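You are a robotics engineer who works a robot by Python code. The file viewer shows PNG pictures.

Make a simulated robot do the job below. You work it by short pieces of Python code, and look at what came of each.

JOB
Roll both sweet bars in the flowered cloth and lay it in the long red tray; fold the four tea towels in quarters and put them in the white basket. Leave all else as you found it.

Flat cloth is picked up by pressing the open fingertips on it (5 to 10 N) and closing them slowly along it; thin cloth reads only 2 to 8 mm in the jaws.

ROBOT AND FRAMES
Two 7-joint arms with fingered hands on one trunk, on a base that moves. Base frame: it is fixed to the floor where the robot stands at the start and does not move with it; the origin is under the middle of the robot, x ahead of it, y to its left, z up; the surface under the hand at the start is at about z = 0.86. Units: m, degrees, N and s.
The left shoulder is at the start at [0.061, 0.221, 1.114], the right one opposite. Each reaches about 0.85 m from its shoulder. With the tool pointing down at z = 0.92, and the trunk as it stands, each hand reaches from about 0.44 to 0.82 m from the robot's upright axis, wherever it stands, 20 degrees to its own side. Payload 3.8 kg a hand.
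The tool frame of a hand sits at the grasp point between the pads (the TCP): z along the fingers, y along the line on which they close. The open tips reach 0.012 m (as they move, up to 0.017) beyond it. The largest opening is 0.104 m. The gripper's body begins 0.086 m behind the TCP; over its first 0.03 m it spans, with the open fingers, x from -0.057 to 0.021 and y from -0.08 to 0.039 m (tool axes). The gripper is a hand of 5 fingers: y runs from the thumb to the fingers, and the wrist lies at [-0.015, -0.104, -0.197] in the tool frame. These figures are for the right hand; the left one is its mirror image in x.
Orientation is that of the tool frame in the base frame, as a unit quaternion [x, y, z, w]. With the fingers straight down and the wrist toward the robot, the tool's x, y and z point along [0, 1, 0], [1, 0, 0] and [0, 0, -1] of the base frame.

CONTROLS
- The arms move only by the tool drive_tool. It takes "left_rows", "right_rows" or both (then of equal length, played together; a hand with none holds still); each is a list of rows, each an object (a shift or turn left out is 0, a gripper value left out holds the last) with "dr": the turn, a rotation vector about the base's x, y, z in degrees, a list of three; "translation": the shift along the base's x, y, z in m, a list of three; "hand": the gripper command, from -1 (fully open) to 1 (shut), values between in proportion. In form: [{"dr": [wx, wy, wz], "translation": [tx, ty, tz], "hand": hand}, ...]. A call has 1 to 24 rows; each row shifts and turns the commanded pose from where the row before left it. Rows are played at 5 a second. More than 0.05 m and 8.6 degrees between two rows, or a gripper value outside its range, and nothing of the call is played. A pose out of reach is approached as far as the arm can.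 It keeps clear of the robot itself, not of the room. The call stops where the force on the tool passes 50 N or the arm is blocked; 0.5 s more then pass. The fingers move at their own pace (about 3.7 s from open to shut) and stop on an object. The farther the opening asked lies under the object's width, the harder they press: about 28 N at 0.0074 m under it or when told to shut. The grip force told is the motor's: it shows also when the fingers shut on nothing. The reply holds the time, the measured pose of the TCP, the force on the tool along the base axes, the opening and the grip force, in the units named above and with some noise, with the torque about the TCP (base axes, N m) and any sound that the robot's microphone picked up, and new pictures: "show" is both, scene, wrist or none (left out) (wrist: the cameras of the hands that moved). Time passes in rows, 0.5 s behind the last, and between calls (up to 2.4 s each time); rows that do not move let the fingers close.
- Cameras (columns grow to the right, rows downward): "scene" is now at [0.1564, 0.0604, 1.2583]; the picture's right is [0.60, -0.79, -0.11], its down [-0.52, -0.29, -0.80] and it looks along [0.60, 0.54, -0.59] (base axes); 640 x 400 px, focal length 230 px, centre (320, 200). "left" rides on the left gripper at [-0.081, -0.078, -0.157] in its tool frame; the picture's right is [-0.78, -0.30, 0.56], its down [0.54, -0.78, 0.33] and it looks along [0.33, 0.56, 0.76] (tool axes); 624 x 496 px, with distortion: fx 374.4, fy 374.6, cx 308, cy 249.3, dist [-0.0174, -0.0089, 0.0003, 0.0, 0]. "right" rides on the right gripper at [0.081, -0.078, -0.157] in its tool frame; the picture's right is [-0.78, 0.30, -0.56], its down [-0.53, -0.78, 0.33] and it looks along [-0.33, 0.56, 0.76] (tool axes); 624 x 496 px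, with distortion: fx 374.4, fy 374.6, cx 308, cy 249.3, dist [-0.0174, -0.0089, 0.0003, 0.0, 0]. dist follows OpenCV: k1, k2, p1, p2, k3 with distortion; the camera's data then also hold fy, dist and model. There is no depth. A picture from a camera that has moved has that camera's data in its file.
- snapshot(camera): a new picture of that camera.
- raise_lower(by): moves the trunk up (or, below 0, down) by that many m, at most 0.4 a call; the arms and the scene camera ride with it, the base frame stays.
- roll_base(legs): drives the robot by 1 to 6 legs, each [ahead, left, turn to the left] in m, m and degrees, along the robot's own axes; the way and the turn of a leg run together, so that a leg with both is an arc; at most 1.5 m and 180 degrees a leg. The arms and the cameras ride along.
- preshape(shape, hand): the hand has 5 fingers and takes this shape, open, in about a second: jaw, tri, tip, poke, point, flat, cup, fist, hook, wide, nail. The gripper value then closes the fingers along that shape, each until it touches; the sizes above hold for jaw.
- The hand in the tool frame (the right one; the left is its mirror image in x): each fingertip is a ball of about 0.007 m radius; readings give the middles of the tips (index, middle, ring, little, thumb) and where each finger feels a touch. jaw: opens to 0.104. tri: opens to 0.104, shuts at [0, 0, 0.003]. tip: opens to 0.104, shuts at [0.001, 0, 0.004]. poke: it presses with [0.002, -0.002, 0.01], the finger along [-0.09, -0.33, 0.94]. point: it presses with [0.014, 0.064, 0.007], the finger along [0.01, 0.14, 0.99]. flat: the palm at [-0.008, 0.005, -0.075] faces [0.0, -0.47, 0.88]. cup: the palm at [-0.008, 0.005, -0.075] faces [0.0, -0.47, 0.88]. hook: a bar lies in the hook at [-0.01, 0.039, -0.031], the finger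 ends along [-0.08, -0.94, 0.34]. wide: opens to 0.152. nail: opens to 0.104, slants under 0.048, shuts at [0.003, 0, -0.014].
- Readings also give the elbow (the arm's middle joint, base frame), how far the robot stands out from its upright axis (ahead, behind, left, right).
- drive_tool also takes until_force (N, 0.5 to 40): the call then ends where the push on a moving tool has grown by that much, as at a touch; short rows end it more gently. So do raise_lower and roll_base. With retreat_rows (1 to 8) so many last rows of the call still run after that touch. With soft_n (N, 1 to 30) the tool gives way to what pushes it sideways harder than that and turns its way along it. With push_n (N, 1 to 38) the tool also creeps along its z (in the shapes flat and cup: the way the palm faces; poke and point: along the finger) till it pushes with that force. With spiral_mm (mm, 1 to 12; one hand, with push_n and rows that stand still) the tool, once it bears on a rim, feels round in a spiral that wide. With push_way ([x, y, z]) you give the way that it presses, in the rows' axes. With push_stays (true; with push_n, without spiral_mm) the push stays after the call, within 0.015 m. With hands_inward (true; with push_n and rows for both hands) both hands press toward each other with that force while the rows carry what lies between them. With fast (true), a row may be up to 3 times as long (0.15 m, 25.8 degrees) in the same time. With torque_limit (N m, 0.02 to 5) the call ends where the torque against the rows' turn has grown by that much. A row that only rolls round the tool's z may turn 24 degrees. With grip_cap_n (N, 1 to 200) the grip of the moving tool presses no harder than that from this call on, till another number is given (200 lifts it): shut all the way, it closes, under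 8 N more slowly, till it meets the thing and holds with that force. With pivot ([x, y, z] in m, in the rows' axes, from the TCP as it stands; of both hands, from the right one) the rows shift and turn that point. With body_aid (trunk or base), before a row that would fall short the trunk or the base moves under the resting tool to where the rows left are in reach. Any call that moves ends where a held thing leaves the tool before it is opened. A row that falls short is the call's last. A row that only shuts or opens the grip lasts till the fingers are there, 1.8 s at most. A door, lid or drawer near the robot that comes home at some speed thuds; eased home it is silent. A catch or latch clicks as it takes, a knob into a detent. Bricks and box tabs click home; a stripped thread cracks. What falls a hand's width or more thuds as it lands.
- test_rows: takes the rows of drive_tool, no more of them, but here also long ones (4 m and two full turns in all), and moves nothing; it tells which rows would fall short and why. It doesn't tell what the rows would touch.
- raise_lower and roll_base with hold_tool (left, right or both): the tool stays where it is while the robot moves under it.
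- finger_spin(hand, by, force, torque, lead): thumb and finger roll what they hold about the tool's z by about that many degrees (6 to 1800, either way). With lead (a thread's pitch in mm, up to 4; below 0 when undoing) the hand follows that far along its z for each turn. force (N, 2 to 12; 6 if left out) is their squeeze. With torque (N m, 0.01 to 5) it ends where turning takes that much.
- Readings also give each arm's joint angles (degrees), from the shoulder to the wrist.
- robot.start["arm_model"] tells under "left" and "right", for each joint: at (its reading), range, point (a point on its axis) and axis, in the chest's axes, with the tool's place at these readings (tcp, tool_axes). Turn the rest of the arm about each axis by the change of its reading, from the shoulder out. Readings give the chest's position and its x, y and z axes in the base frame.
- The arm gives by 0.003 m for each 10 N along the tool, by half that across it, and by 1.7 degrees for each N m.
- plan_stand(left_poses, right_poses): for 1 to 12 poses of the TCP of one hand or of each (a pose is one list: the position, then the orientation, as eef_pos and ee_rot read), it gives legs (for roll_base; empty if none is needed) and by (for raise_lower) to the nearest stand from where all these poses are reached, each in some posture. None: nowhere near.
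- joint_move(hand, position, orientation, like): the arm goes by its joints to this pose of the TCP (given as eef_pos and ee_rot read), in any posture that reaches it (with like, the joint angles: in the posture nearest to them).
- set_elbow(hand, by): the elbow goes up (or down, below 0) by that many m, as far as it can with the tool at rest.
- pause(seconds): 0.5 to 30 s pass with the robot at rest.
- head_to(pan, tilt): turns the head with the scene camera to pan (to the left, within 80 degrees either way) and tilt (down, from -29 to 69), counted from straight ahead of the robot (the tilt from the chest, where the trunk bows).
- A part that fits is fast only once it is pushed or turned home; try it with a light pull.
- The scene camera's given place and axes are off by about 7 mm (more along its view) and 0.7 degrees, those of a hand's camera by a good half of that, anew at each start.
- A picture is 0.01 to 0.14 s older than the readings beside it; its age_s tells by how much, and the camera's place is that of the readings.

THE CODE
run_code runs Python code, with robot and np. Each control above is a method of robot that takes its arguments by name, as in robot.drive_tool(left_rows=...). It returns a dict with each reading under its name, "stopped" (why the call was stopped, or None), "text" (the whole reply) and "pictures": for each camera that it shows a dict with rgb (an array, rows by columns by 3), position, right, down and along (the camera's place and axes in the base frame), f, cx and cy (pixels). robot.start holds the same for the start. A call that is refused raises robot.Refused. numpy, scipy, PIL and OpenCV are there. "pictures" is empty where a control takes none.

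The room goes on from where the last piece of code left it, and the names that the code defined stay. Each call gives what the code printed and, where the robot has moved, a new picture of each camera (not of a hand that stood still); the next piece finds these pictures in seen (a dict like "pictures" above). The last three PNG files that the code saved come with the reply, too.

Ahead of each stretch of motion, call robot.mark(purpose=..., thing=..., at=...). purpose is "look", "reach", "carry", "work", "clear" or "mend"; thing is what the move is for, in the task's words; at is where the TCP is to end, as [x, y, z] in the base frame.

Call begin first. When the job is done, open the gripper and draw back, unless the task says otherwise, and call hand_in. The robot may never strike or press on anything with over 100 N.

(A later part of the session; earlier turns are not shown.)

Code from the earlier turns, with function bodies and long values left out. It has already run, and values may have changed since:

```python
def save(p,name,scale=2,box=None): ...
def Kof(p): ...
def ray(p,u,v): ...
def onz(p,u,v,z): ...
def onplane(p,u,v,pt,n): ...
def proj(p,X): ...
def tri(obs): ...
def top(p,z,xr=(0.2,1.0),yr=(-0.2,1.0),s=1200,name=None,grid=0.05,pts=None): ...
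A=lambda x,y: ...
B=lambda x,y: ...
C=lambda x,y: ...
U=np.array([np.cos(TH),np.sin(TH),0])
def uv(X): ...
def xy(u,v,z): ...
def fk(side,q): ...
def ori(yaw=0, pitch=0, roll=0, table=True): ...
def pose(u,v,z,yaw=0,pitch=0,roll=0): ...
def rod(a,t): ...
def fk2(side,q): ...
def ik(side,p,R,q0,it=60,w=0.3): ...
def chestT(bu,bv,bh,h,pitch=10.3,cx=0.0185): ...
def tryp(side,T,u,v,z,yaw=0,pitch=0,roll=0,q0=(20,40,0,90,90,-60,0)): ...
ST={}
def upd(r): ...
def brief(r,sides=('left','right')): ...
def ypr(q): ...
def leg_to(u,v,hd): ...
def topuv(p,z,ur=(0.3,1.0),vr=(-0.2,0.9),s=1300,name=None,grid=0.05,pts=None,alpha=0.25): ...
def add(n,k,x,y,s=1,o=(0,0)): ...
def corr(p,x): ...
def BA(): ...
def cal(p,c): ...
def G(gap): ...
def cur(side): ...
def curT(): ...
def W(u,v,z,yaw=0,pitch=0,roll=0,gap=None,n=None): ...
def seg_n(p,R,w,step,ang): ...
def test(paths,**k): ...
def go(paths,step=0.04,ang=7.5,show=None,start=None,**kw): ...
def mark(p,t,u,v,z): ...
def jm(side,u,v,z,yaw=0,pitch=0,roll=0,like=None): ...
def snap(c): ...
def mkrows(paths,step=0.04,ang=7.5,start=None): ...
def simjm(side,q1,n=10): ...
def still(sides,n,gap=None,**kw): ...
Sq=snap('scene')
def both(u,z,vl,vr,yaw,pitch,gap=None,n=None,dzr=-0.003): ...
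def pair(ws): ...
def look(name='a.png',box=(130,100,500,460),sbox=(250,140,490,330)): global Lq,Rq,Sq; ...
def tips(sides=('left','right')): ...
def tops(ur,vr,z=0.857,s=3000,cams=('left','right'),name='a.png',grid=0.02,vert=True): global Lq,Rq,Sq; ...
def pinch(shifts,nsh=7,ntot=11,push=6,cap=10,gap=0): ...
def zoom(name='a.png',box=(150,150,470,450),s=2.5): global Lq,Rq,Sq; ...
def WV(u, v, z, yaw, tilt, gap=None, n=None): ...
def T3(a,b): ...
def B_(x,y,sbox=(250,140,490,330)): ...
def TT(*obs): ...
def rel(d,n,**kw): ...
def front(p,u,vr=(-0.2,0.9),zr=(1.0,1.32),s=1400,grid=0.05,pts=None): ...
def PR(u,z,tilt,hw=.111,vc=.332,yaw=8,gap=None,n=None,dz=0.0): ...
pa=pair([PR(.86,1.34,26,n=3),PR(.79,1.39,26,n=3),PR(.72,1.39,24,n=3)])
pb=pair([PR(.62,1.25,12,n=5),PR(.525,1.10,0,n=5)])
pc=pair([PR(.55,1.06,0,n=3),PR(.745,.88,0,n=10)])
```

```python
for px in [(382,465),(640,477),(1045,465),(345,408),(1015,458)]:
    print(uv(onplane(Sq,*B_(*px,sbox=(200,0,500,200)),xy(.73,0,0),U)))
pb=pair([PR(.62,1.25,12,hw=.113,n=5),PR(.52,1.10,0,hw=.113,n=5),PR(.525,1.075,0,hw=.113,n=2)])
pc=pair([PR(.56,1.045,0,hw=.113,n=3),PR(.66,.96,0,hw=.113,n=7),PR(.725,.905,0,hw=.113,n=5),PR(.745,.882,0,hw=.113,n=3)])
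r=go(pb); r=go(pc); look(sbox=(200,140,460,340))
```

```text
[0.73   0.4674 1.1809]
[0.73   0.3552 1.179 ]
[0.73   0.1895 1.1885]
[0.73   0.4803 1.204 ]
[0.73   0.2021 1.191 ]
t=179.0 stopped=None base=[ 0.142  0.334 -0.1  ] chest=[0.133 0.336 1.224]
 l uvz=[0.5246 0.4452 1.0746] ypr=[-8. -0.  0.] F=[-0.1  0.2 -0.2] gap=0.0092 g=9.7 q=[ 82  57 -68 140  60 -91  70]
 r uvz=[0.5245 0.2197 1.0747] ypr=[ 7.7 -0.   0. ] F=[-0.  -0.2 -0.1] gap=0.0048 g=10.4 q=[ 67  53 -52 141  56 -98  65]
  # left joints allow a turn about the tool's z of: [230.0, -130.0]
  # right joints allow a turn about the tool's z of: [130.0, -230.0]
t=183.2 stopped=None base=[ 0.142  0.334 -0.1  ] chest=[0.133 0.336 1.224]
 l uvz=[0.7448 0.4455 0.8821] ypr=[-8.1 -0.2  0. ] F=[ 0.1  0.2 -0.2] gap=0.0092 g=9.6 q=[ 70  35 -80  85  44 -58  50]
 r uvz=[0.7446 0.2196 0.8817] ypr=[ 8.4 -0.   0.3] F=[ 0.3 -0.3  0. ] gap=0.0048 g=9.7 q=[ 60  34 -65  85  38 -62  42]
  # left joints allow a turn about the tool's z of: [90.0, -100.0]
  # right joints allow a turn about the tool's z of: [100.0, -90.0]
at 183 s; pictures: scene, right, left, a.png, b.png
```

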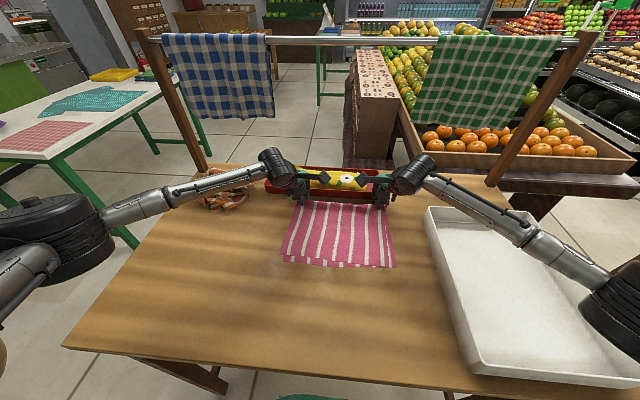

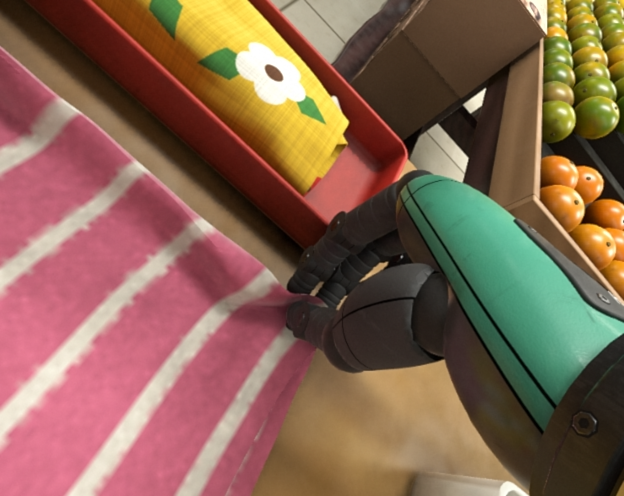

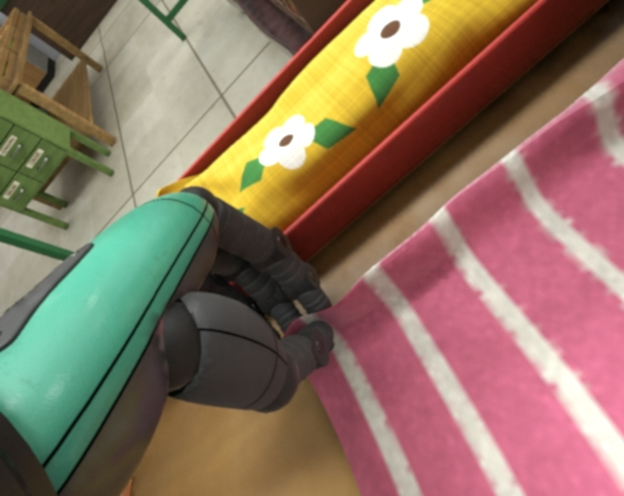

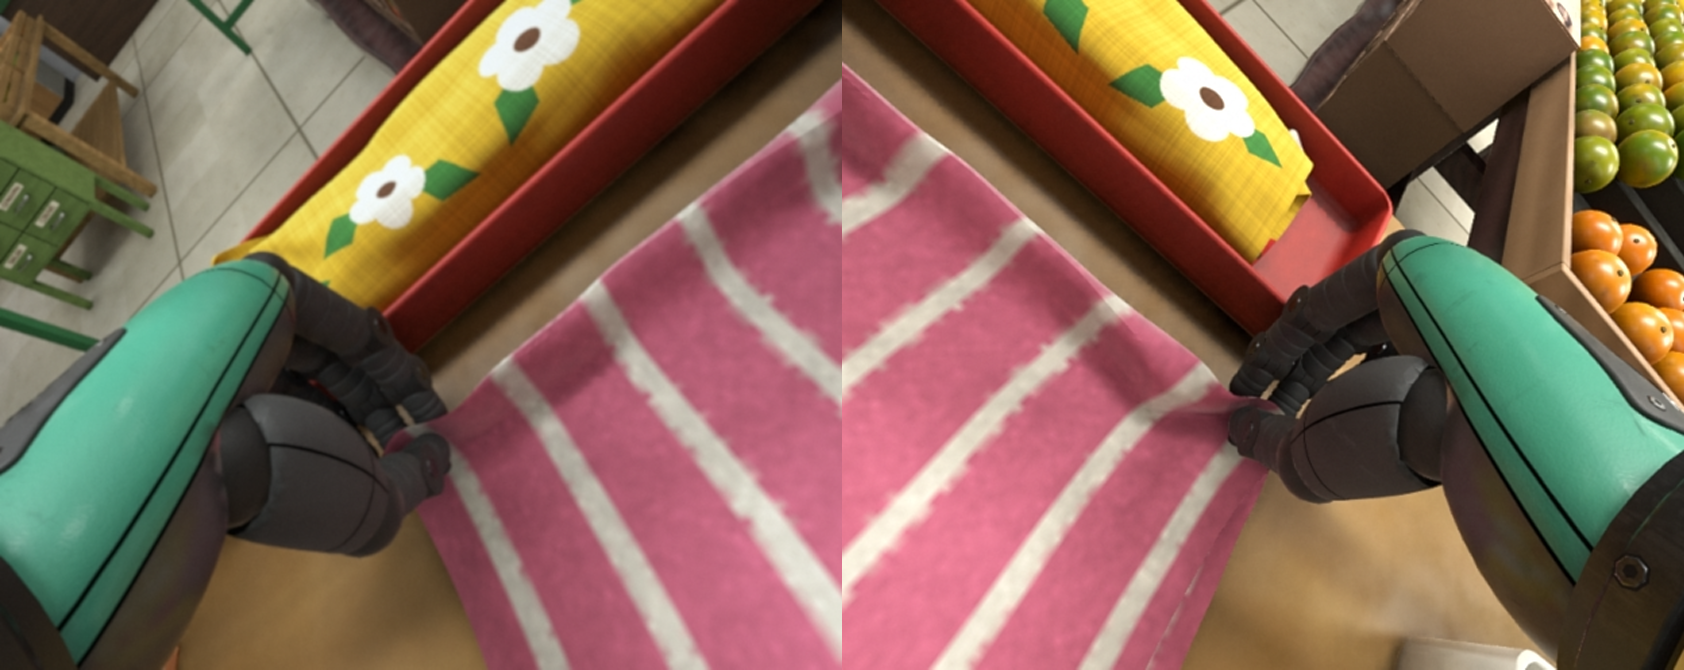

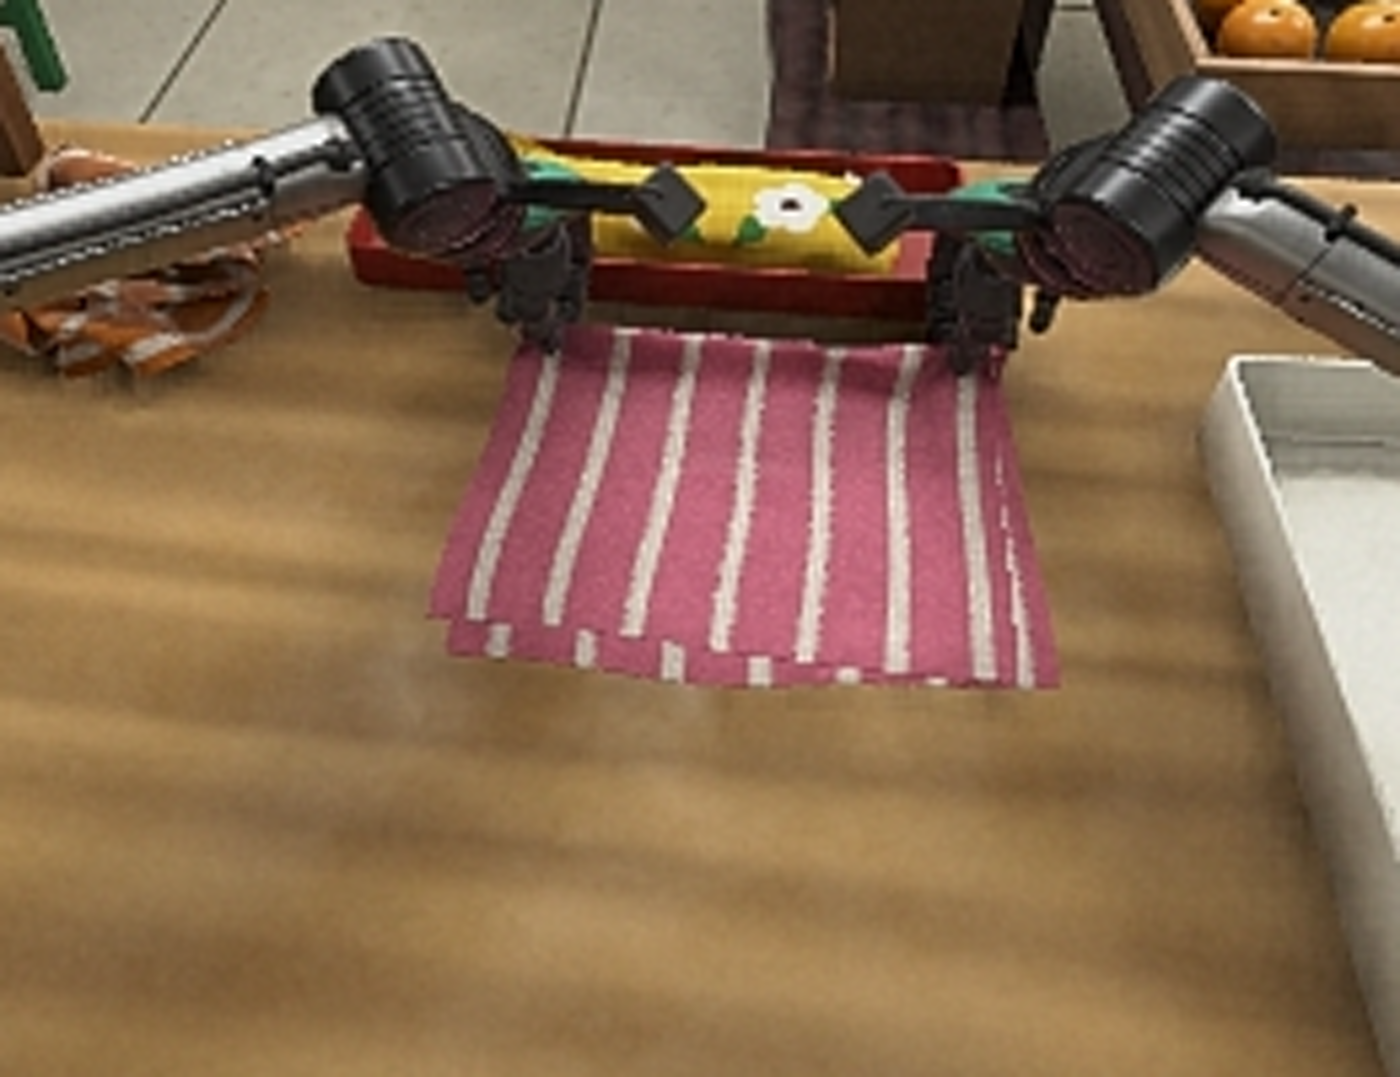

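```python
look()
tops((0.48,0.84),(0.12,0.56),s=1800,cams=('left','right','scene'),name='c.png',vert=False)
print(ST.keys())
```

```text
dict_keys(['stopped', 'text', 'time_s', 'left_eef_pos', 'left_ee_rot', 'left_contact_force', 'left_ft_torque', 'left_finger_gap', 'left_grasp_force', 'left_shape', 'left_fingertips', 'left_joint angles', 'left_elbow', 'right_eef_pos', 'right_ee_rot', 'right_contact_force', 'right_ft_torque', 'right_finger_gap', 'right_grasp_force', 'right_shape', 'right_fingertips', 'right_joint angles', 'right_elbow', 'trunk travel left (down, up)', 'robot x, y, heading', 'stands out', 'chest position', 'chest axes', 'head pan, tilt', 'arm_model', "left joints allow a turn about the tool's z of", 'left_touch', 'left_mean force', 'right_mean force', "right joints allow a turn about the tool's z of", 'right_touch', 'stopped in row 5 (left hand)'])
at 183 s; pictures: a.png, b.png
```

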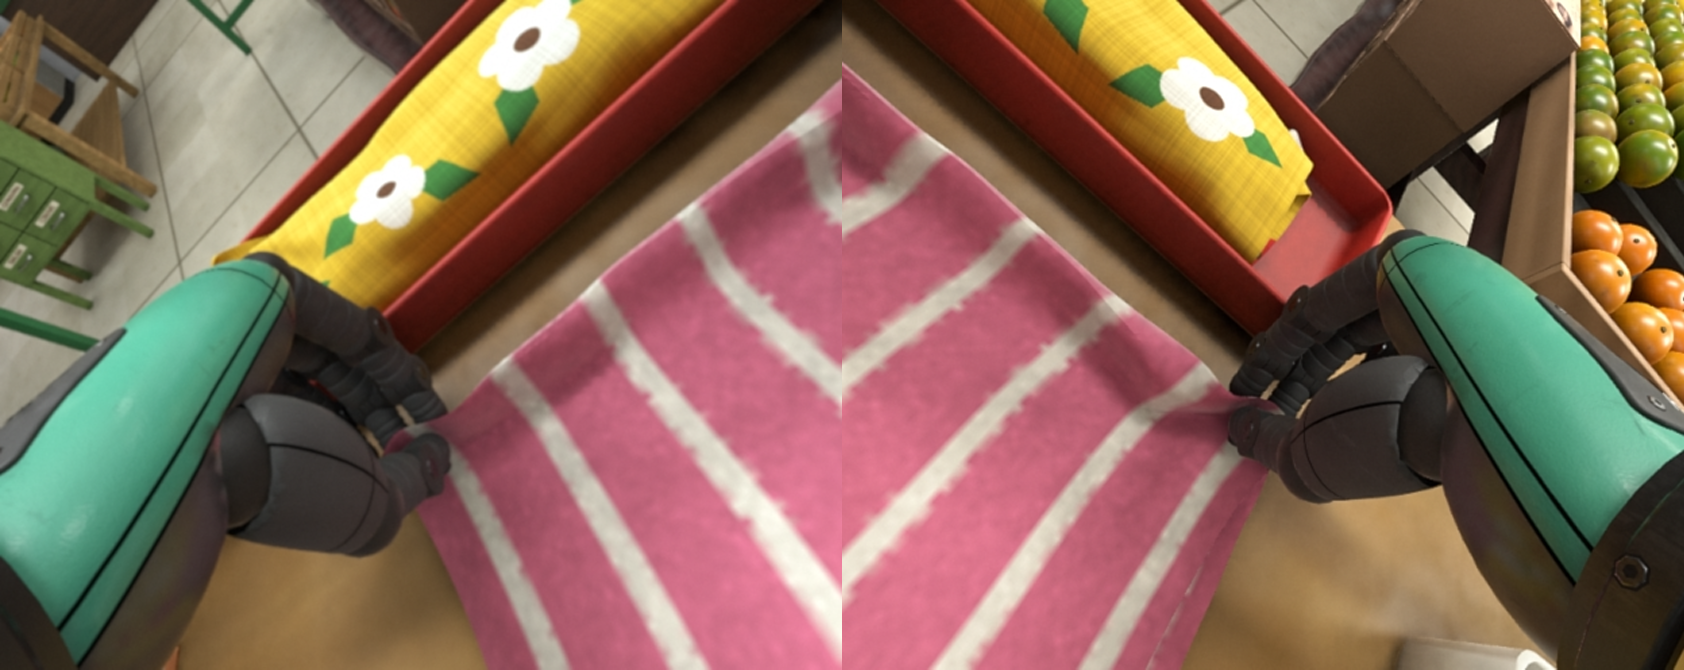

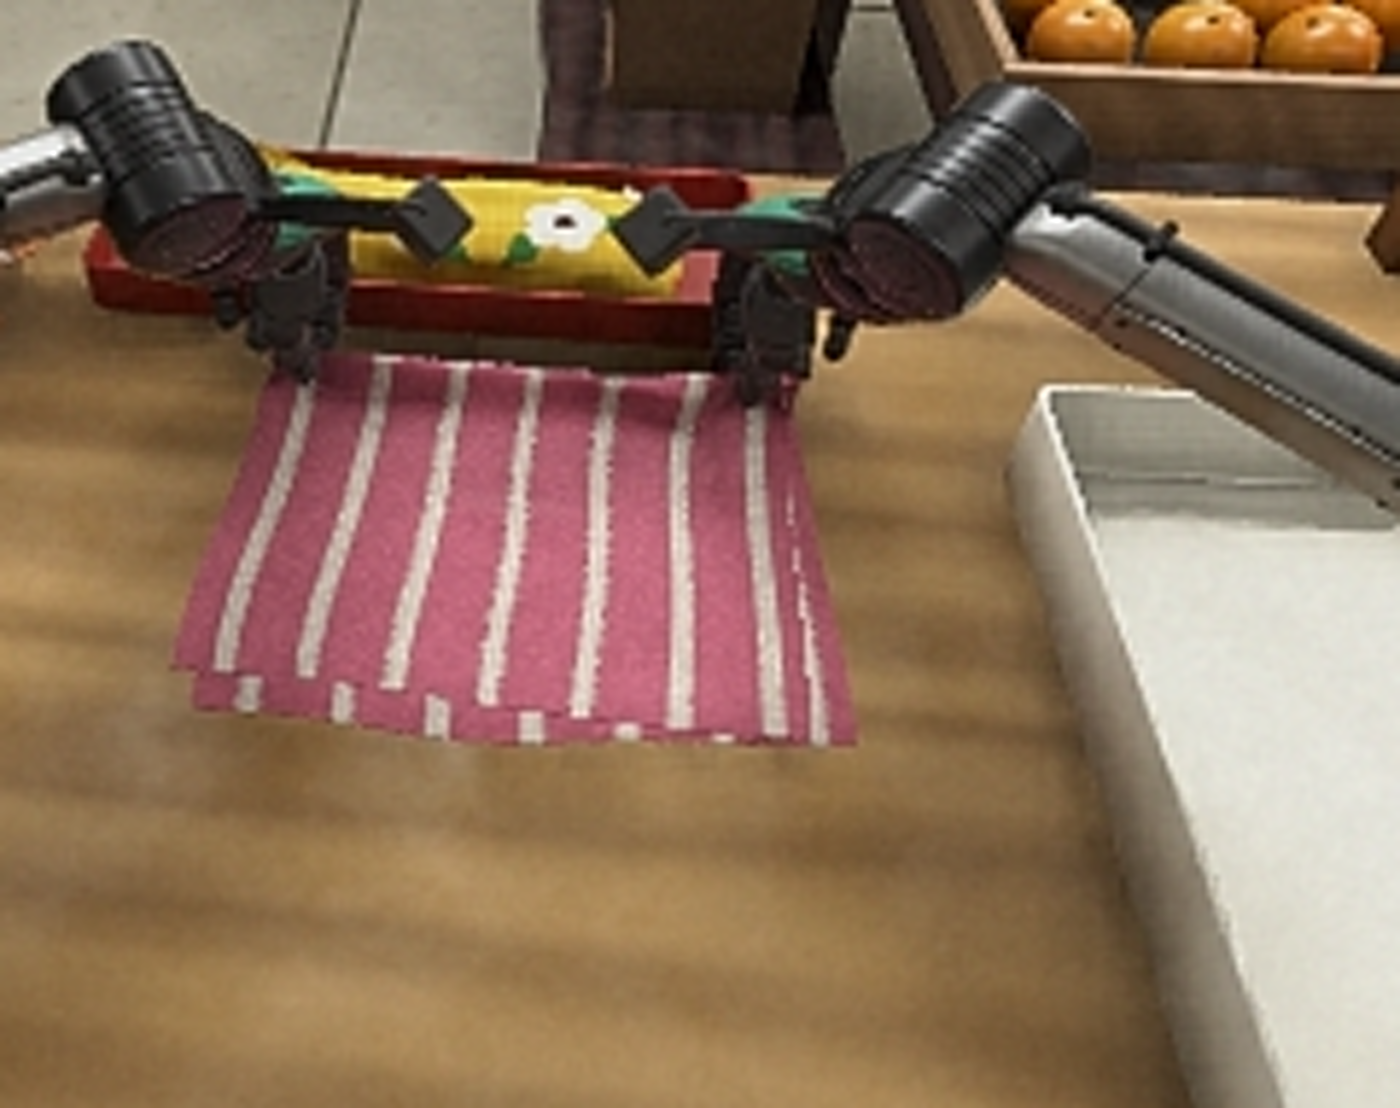

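```python
tops((0.48,0.84),(0.12,0.56),s=2000,cams=('scene',),name='c.png',vert=False)
P={'left':[W(.752,.4455,.880,-8,gap=.024,n=3),W(.762,.4455,.915,-8,n=3),W(.72,.34,.93,-88,gap=.06)],
   'right':[W(.752,.22,.880,8,gap=.024,n=3),W(.762,.22,.915,8,n=3),W(.545,.335,.93,88,gap=.06)]}
test(P)
T=curT()
for z in (.87,1.07):
    tryp('left',T,.715,.335,z,-90); tryp('right',T,.545,.335,z,90)
print('basket')
for b in [(0.10,0.03),(0.10,0.10),(0.08,0.0)]:
    T=chestT(b[0],b[1],0,0.1,10.3,-0.009)
    print(b)
    for v,z in ((.08,1.06),(-.05,.89),(-.13,.9)):
        tryp('left',T,.66,v,z,-90); tryp('right',T,.49,v,z,90)
```

```text
17 rows: every row is in reach
left fingertips at the last pose, as now bent (base frame): [[0.634, 0.466, 0.928], [0.65, 0.471, 0.928], [0.666, 0.476, 0.931], [0.681, 0.48, 0.942], [0.635, 0.482, 0.93]]
right fingertips at the last pose, as now bent (base frame): [[0.459, 0.448, 0.928], [0.475, 0.451, 0.927], [0.492, 0.451, 0.931], [0.507, 0.454, 0.943], [0.467, 0.434, 0.929]]
l (0.715, 0.335, 0.87, -90, 0, 0) [ 65.  10. -57.  49.  85. -71. -66.] err 0.000 elbow [0.44 0.58 1.09]
r (0.545, 0.335, 0.87, 90, 0, 0) [ 47.  34. -60. 103.  75. -67. -37.] err 0.000 elbow [ 0.36 -0.03  1.04]
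l (0.715, 0.335, 1.07, -90, 0, 0) [ 85.  16. -63.  58.  98. -82. -51.] err 0.000 elbow [0.46 0.61 1.19]
r (0.545, 0.335, 1.07, 90, 0, 0) [ 78.  38. -64. 110.  97. -74. -22.] err 0.000 elbow [ 0.41 -0.05  1.17]
basket
(0.1, 0.03)
l (0.66, 0.08, 1.06, -90, 0, 0) [ 89.  25. -63.  67. 101. -83. -51.] err 0.000 elbow [0.4  0.35 1.17]
r (0.49, 0.08, 1.06, 90, 0, 0) [ 86.  31. -67. 108.  93. -73. -16.] err 0.000 elbow [ 0.39 -0.32  1.16]
l (0.66, -0.05, 0.89, -90, 0, 0) [ 76.   3. -63.  47.  85. -68. -58.] err 0.000 elbow [0.4  0.24 1.1 ]
r (0.49, -0.05, 0.89, 90, 0, 0) [ 49.  48. -52. 112.  83. -69. -42.] err 0.000 elbow [ 0.28 -0.39  1.06]
l (0.66, -0.13, 0.9, -90, 0, 0) [ 84. -19. -62.  16.  87. -65. -66.] err 0.000 elbow [0.39 0.13 1.15]
r (0.49, -0.13, 0.9, 90, 0, 0) [ 42.  58. -42. 112.  92. -71. -53.] err 0.000 elbow [ 0.24 -0.43  1.08]
(0.1, 0.1)
l (0.66, 0.08, 1.06, -90, 0, 0) [ 91.  15. -64.  61.  97. -80. -47.] err 0.000 elbow [0.42 0.37 1.18]
r (0.49, 0.08, 1.06, 90, 0, 0) [ 82.  43. -63. 114.  98. -75. -23.] err 0.000 elbow [ 0.36 -0.3   1.15]
l (0.66, -0.05, 0.89, -90, 0, 0) [ 81. -15. -64.  22.  88. -65. -64.] err 0.000 elbow [0.39 0.22 1.14]
r (0.49, -0.05, 0.89, 90, 0, 0) [ 42.  56. -43. 112.  90. -71. -52.] err 0.000 elbow [ 0.24 -0.35  1.07]
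l (0.66, -0.13, 0.9, -90, 0, 0) [ 81. -18. -58.  20.  78. -63. -58.] err 0.096 elbow [0.39 0.21 1.14]
r (0.49, -0.13, 0.9, 90, 0, 0) [ 34.  65. -32. 109.  99. -74. -63.] err 0.000 elbow [ 0.21 -0.38  1.1 ]
(0.08, 0.0)
l (0.66, 0.08, 1.06, -90, 0, 0) [ 90.  25. -62.  60. 101. -85. -57.] err 0.000 elbow [0.38 0.32 1.18]
r (0.49, 0.08, 1.06, 90, 0, 0) [ 87.  24. -69. 100.  92. -72. -17.] err 0.000 elbow [ 0.38 -0.32  1.16]
l (0.66, -0.05, 0.89, -90, 0, 0) [ 77.   2. -60.  40.  86. -71. -64.] err 0.000 elbow [0.38 0.21 1.11]
r (0.49, -0.05, 0.89, 90, 0, 0) [ 54.  42. -56. 106.  82. -69. -41.] err 0.000 elbow [ 0.28 -0.4   1.06]
l (0.66, -0.13, 0.9, -90, 0, 0) [ 83. -17. -55.  15.  83. -68. -70.] err 0.005 elbow [0.38 0.11 1.15]
r (0.49, -0.13, 0.9, 90, 0, 0) [ 49.  52. -48. 108.  90. -71. -50.] err 0.000 elbow [ 0.25 -0.44  1.07]
at 183 s; pictures: scene, c.png
```

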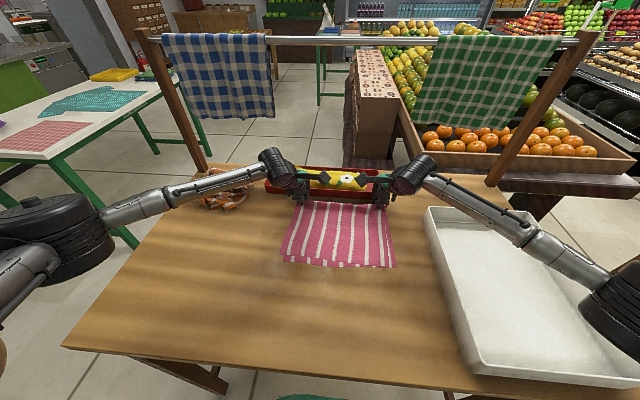

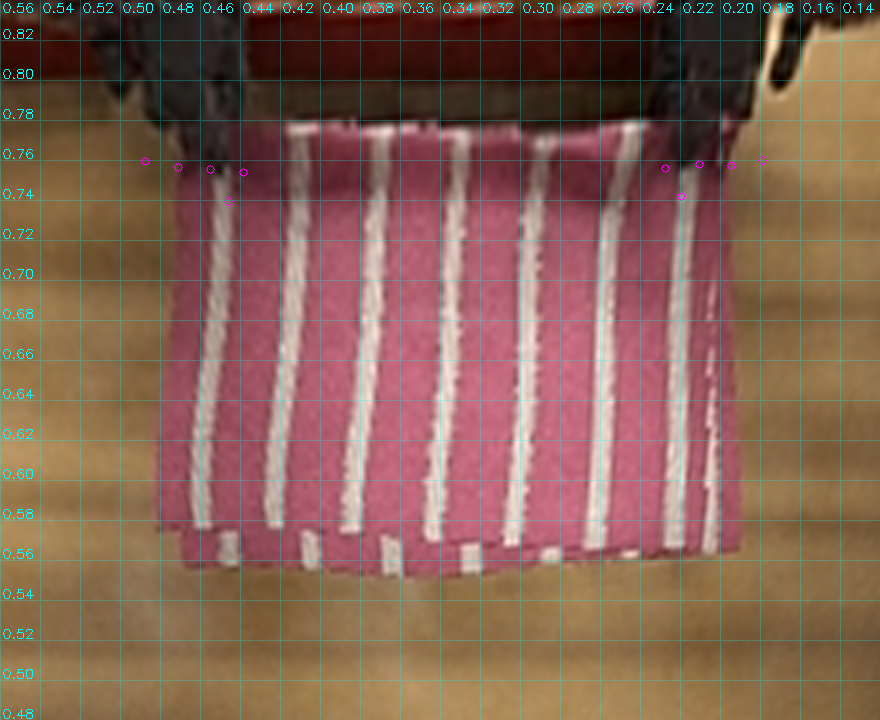

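```python
mark('reach','pink tea towel',.72,.335,.905)
P={'left':[W(.752,.4455,.880,-8,gap=.024,n=4),W(.762,.4455,.915,-10,n=3),W(.725,.335,.915,-88,gap=.06)],
   'right':[W(.752,.22,.880,8,gap=.024,n=4),W(.762,.22,.915,10,n=3),W(.56,.335,.915,88,gap=.06)]}
r=go(P)
look()
tops((0.50,0.82),(0.16,0.52),s=1500,cams=('left','right','scene'),name='c.png',vert=False)
```

```text
t=187.8 stopped=None base=[ 0.142  0.334 -0.1  ] chest=[0.133 0.336 1.223]
 l uvz=[0.7258 0.336  0.9148] ypr=[-87.8   0.5  -0.1] F=[-0.1  0.2 -0.2] gap=0.0600 g=0.0 q=[ 74  14 -70  51  98 -68 -61]
 r uvz=[0.5598 0.3343 0.9156] ypr=[87.8  0.1 -0.1] F=[-0.1 -0.2  0. ] gap=0.0582 g=0.0 q=[ 61  38 -69 104  83 -63 -31]
  # left joints allow a turn about the tool's z of: [20.0, -160.0]
  # right joints allow a turn about the tool's z of: [180.0, -150.0]
at 188 s; pictures: scene, right, left, a.png, b.png, c.png
```

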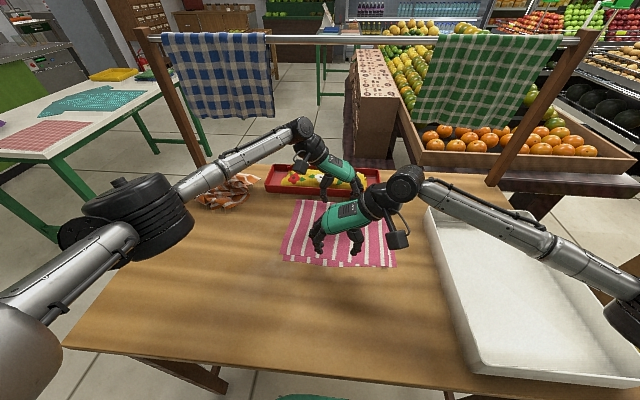

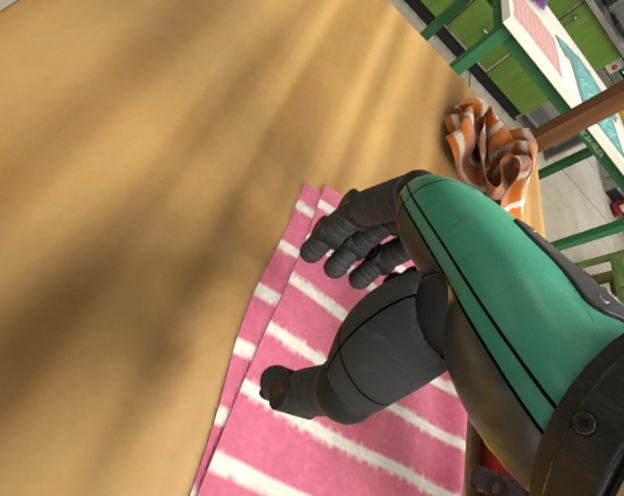

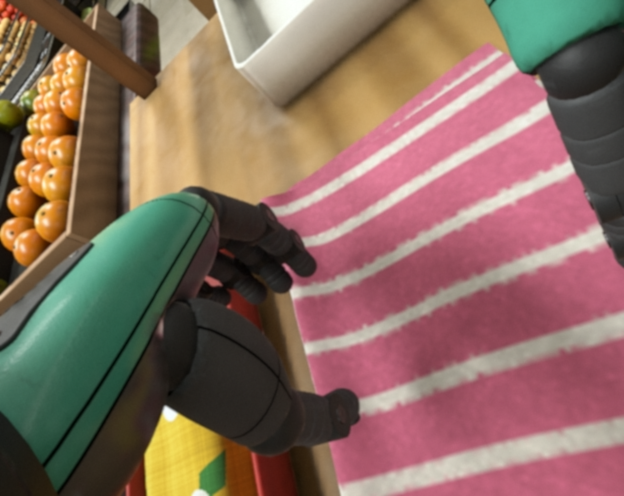

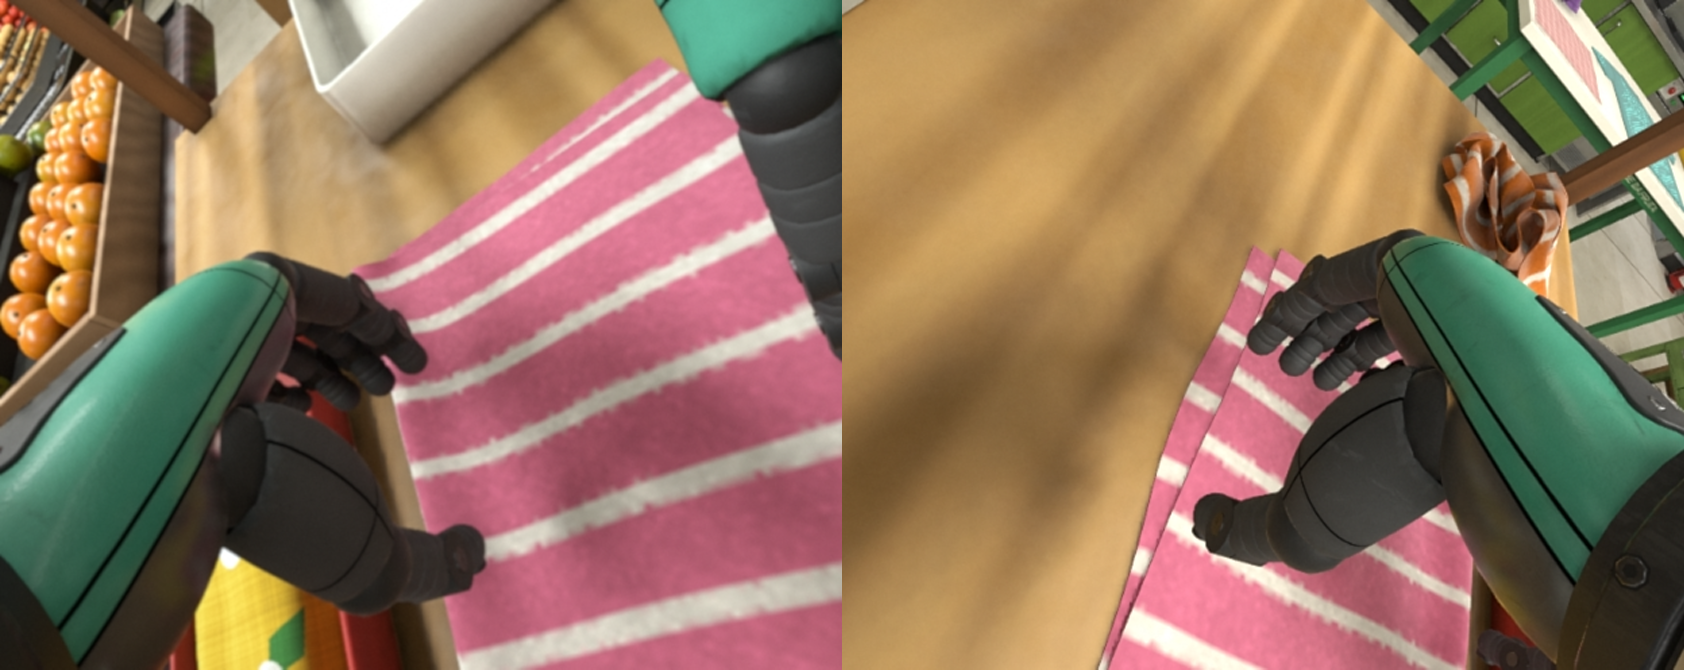

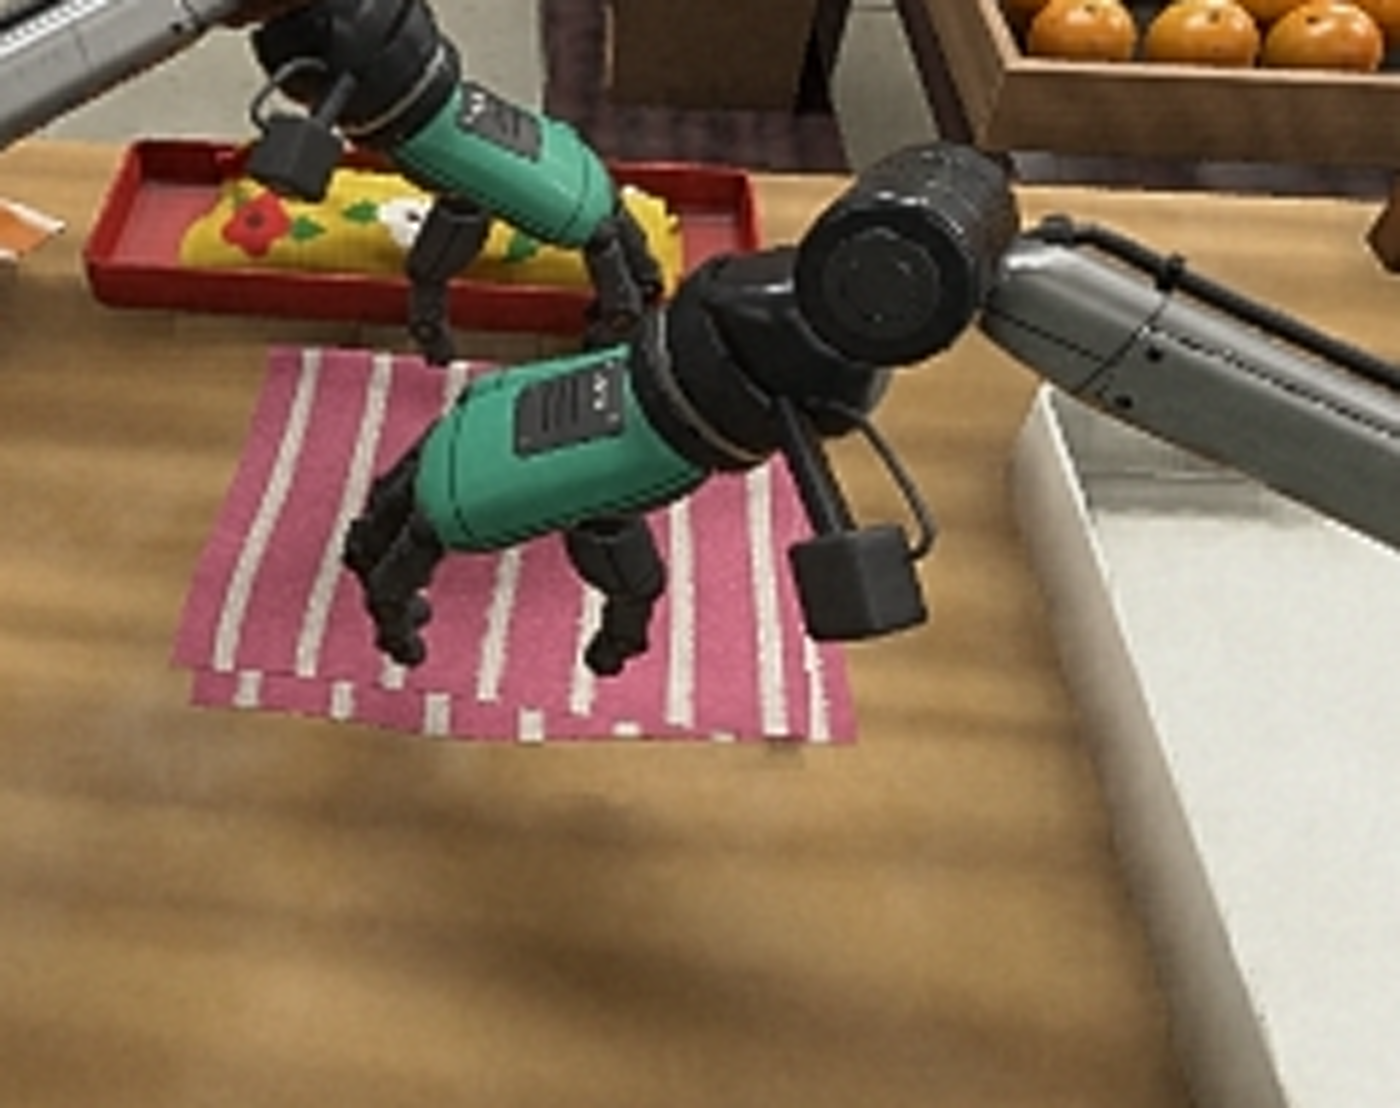

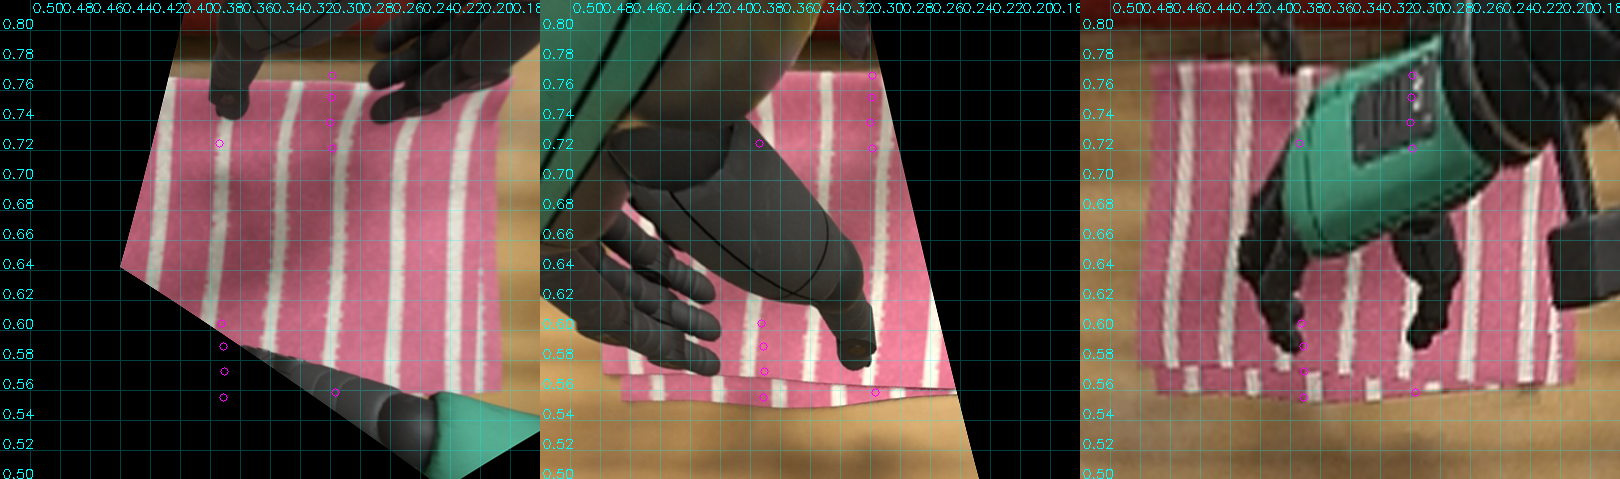

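```python
mark('reach','pink tea towel',.732,.335,.873)
r=go({'left':[W(.732,.335,.877,-89,n=4)],'right':[W(.561,.335,.875,89,n=4)]})
r=still(('left','right'),3,push_n=6)
print(tips())
mark('work','pink tea towel',.732,.335,.873)
r=pinch({'left':(0,0),'right':(0,0)},nsh=7,ntot=13)
look()
```

```text
t=189.2 stopped=None base=[ 0.142  0.334 -0.1  ] chest=[0.133 0.336 1.224]
 l uvz=[0.7314 0.3349 0.8771] ypr=[-88.9  -0.   -0.2] F=[-0.2  0.1  0. ] gap=0.0600 g=0.0 q=[ 73  10 -71  41 100 -67 -68]
 r uvz=[0.56   0.3343 0.8754] ypr=[89.1  0.1  0.1] F=[0.  0.  0.3] gap=0.0582 g=0.2 q=[ 58  36 -71 100  82 -60 -36]
  # left joints allow a turn about the tool's z of: [10.0, -160.0]
  # right joints allow a turn about the tool's z of: [120.0, -150.0]
t=190.2 stopped=None base=[ 0.142  0.334 -0.1  ] chest=[0.133 0.336 1.224]
 l uvz=[0.7311 0.3342 0.8705] ypr=[-88.9   0.1  -0.1] F=[ 0.1 -0.3  1. ] gap=0.0600 g=0.1 q=[ 72   9 -71  40  99 -66 -69]
 r uvz=[0.56   0.3345 0.8691] ypr=[89.1  0.2 -0. ] F=[-0.1 -0.1  1.1] gap=0.0582 g=0.1 q=[ 57  36 -71 100  82 -59 -37]
  # left_mean force: [0.21, -0.06, 0.69]
  # right_mean force: [0.05, -0.02, 0.46]
  # left joints allow a turn about the tool's z of: [10.0, -160.0]
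  # right joints allow a turn about the tool's z of: [180.0, -150.0]
[[0.7257 0.2969 0.8667]
 [0.7433 0.2978 0.8671]
 [0.7594 0.2968 0.8709]
 [0.7744 0.2956 0.8819]
 [0.7303 0.3717 0.8674]
 [0.5545 0.3711 0.866 ]
 [0.5714 0.3708 0.8647]
 [0.5882 0.3719 0.8689]
 [0.6038 0.3739 0.8812]
 [0.5594 0.2964 0.8656]]
t=195.6 stopped=None base=[ 0.142  0.334 -0.1  ] chest=[0.132 0.336 1.224]
 l uvz=[0.7308 0.3346 0.8709] ypr=[-89.4  -0.2   0. ] F=[-0.6  1.   6.3] gap=0.0000 g=10.4 q=[ 72   8 -71  39  99 -67 -70]
 r uvz=[0.5602 0.3342 0.8693] ypr=[89.1  0.1 -0.2] F=[ 0.1 -1.   6.2] gap=0.0000 g=9.6 q=[ 57  36 -71 100  82 -59 -37]
  # left_mean force: [-0.72, 0.83, 6.17]
  # right_mean force: [0.43, -1.09, 6.17]
  # left joints allow a turn about the tool's z of: [10.0, -160.0]
  # right joints allow a turn about the tool's z of: [180.0, -150.0]
[[-0.0072, 0.005, 0.0048], [0.0112, 0.0031, 0.0042], [0.028, -0.0008, 0.0013], [0.0421, 0.0025, -0.0117], [-0.0012, -0.0104, 0.0043]]
[[0.0062, 0.0027, 0.004], [-0.0121, 0.0048, 0.0039], [-0.0285, 0.0005, 0.0009], [-0.0432, 0.0019, -0.0118], [-0.0006, -0.0101, 0.0039]]
at 196 s; pictures: scene, right, left, a.png, b.png
```

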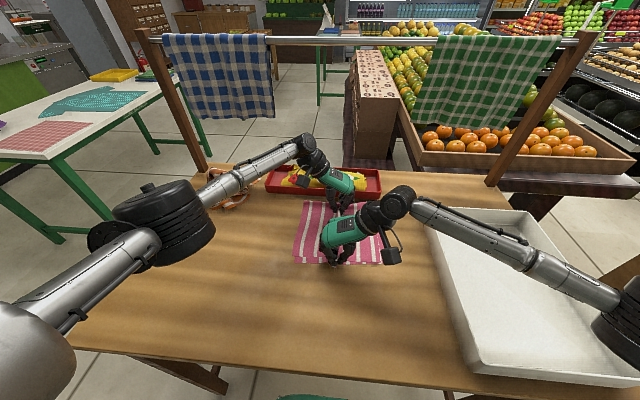

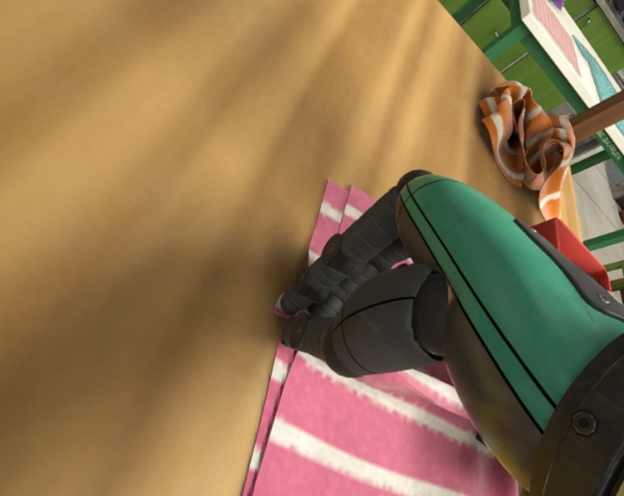

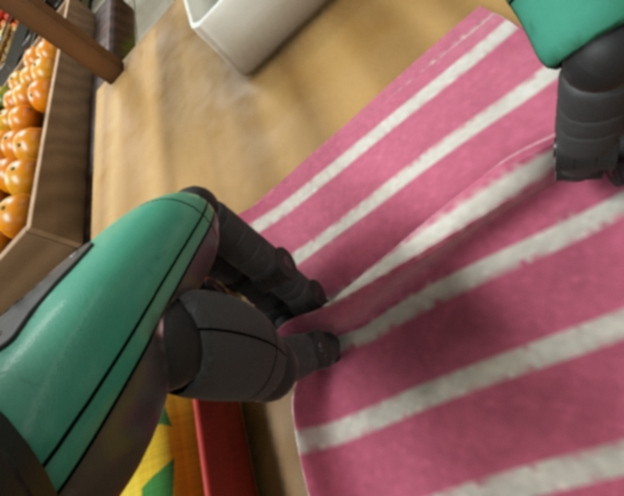

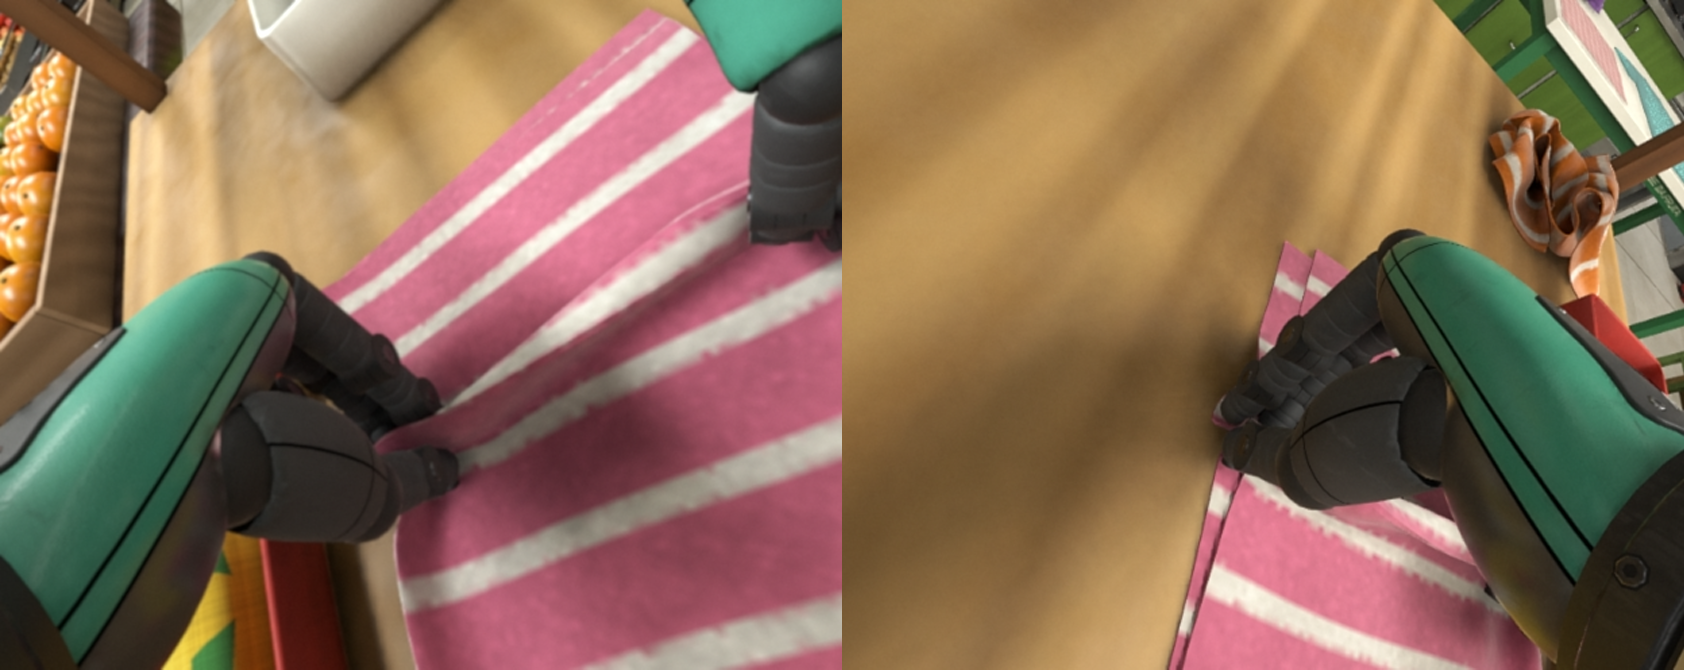

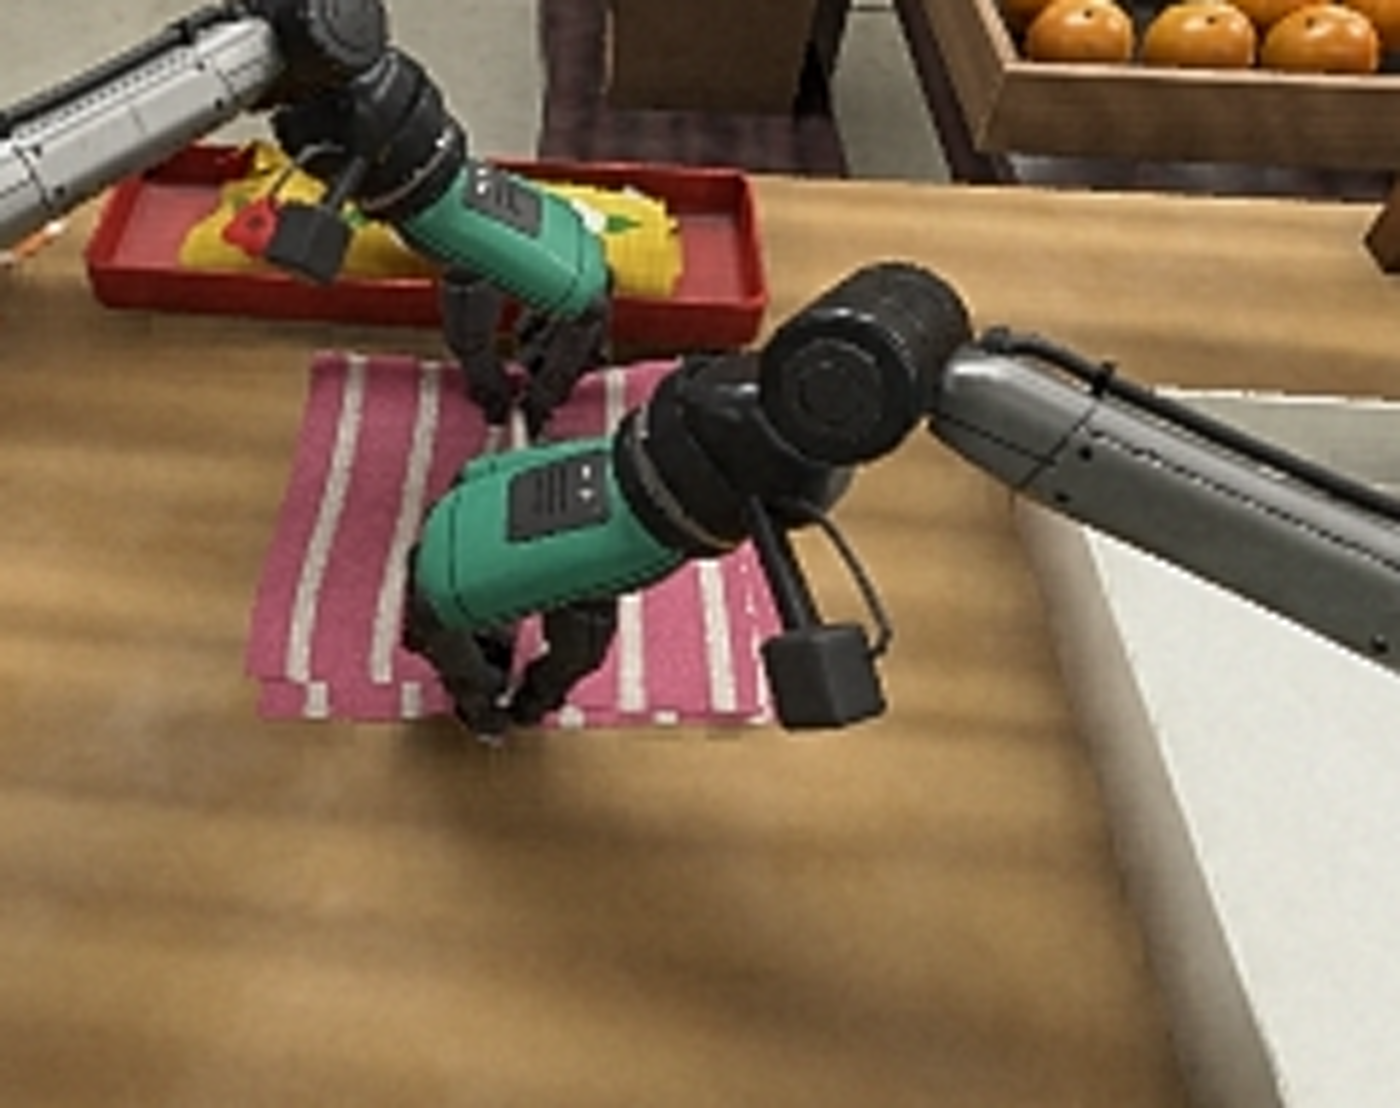

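```python
mark('work','pink tea towel',.732,.335,1.06)
r=go({'left':[W(.731,.335,.885,-89,n=4),W(.732,.335,.95,-89,n=6)],'right':[W(.560,.335,.884,89,n=4),W(.560,.335,.95,89,n=6)]})
look()
```

```text
t=198.1 stopped=None base=[ 0.142  0.334 -0.1  ] chest=[0.133 0.336 1.224]
 l uvz=[0.7325 0.3352 0.9469] ypr=[-88.9  -0.2   0.1] F=[-1.  -0.1 -0.1] gap=0.0000 g=10.2 q=[ 77  13 -69  49  98 -72 -61]
 r uvz=[0.5602 0.3356 0.9473] ypr=[89.  -0.1  0.4] F=[1.2 0.1 0. ] gap=0.0000 g=10.3 q=[ 63  37 -66 105  85 -67 -30]
  # left joints allow a turn about the tool's z of: [10.0, -160.0]
  # right joints allow a turn about the tool's z of: [180.0, -150.0]
at 198 s; pictures: scene, right, left, a.png, b.png
```

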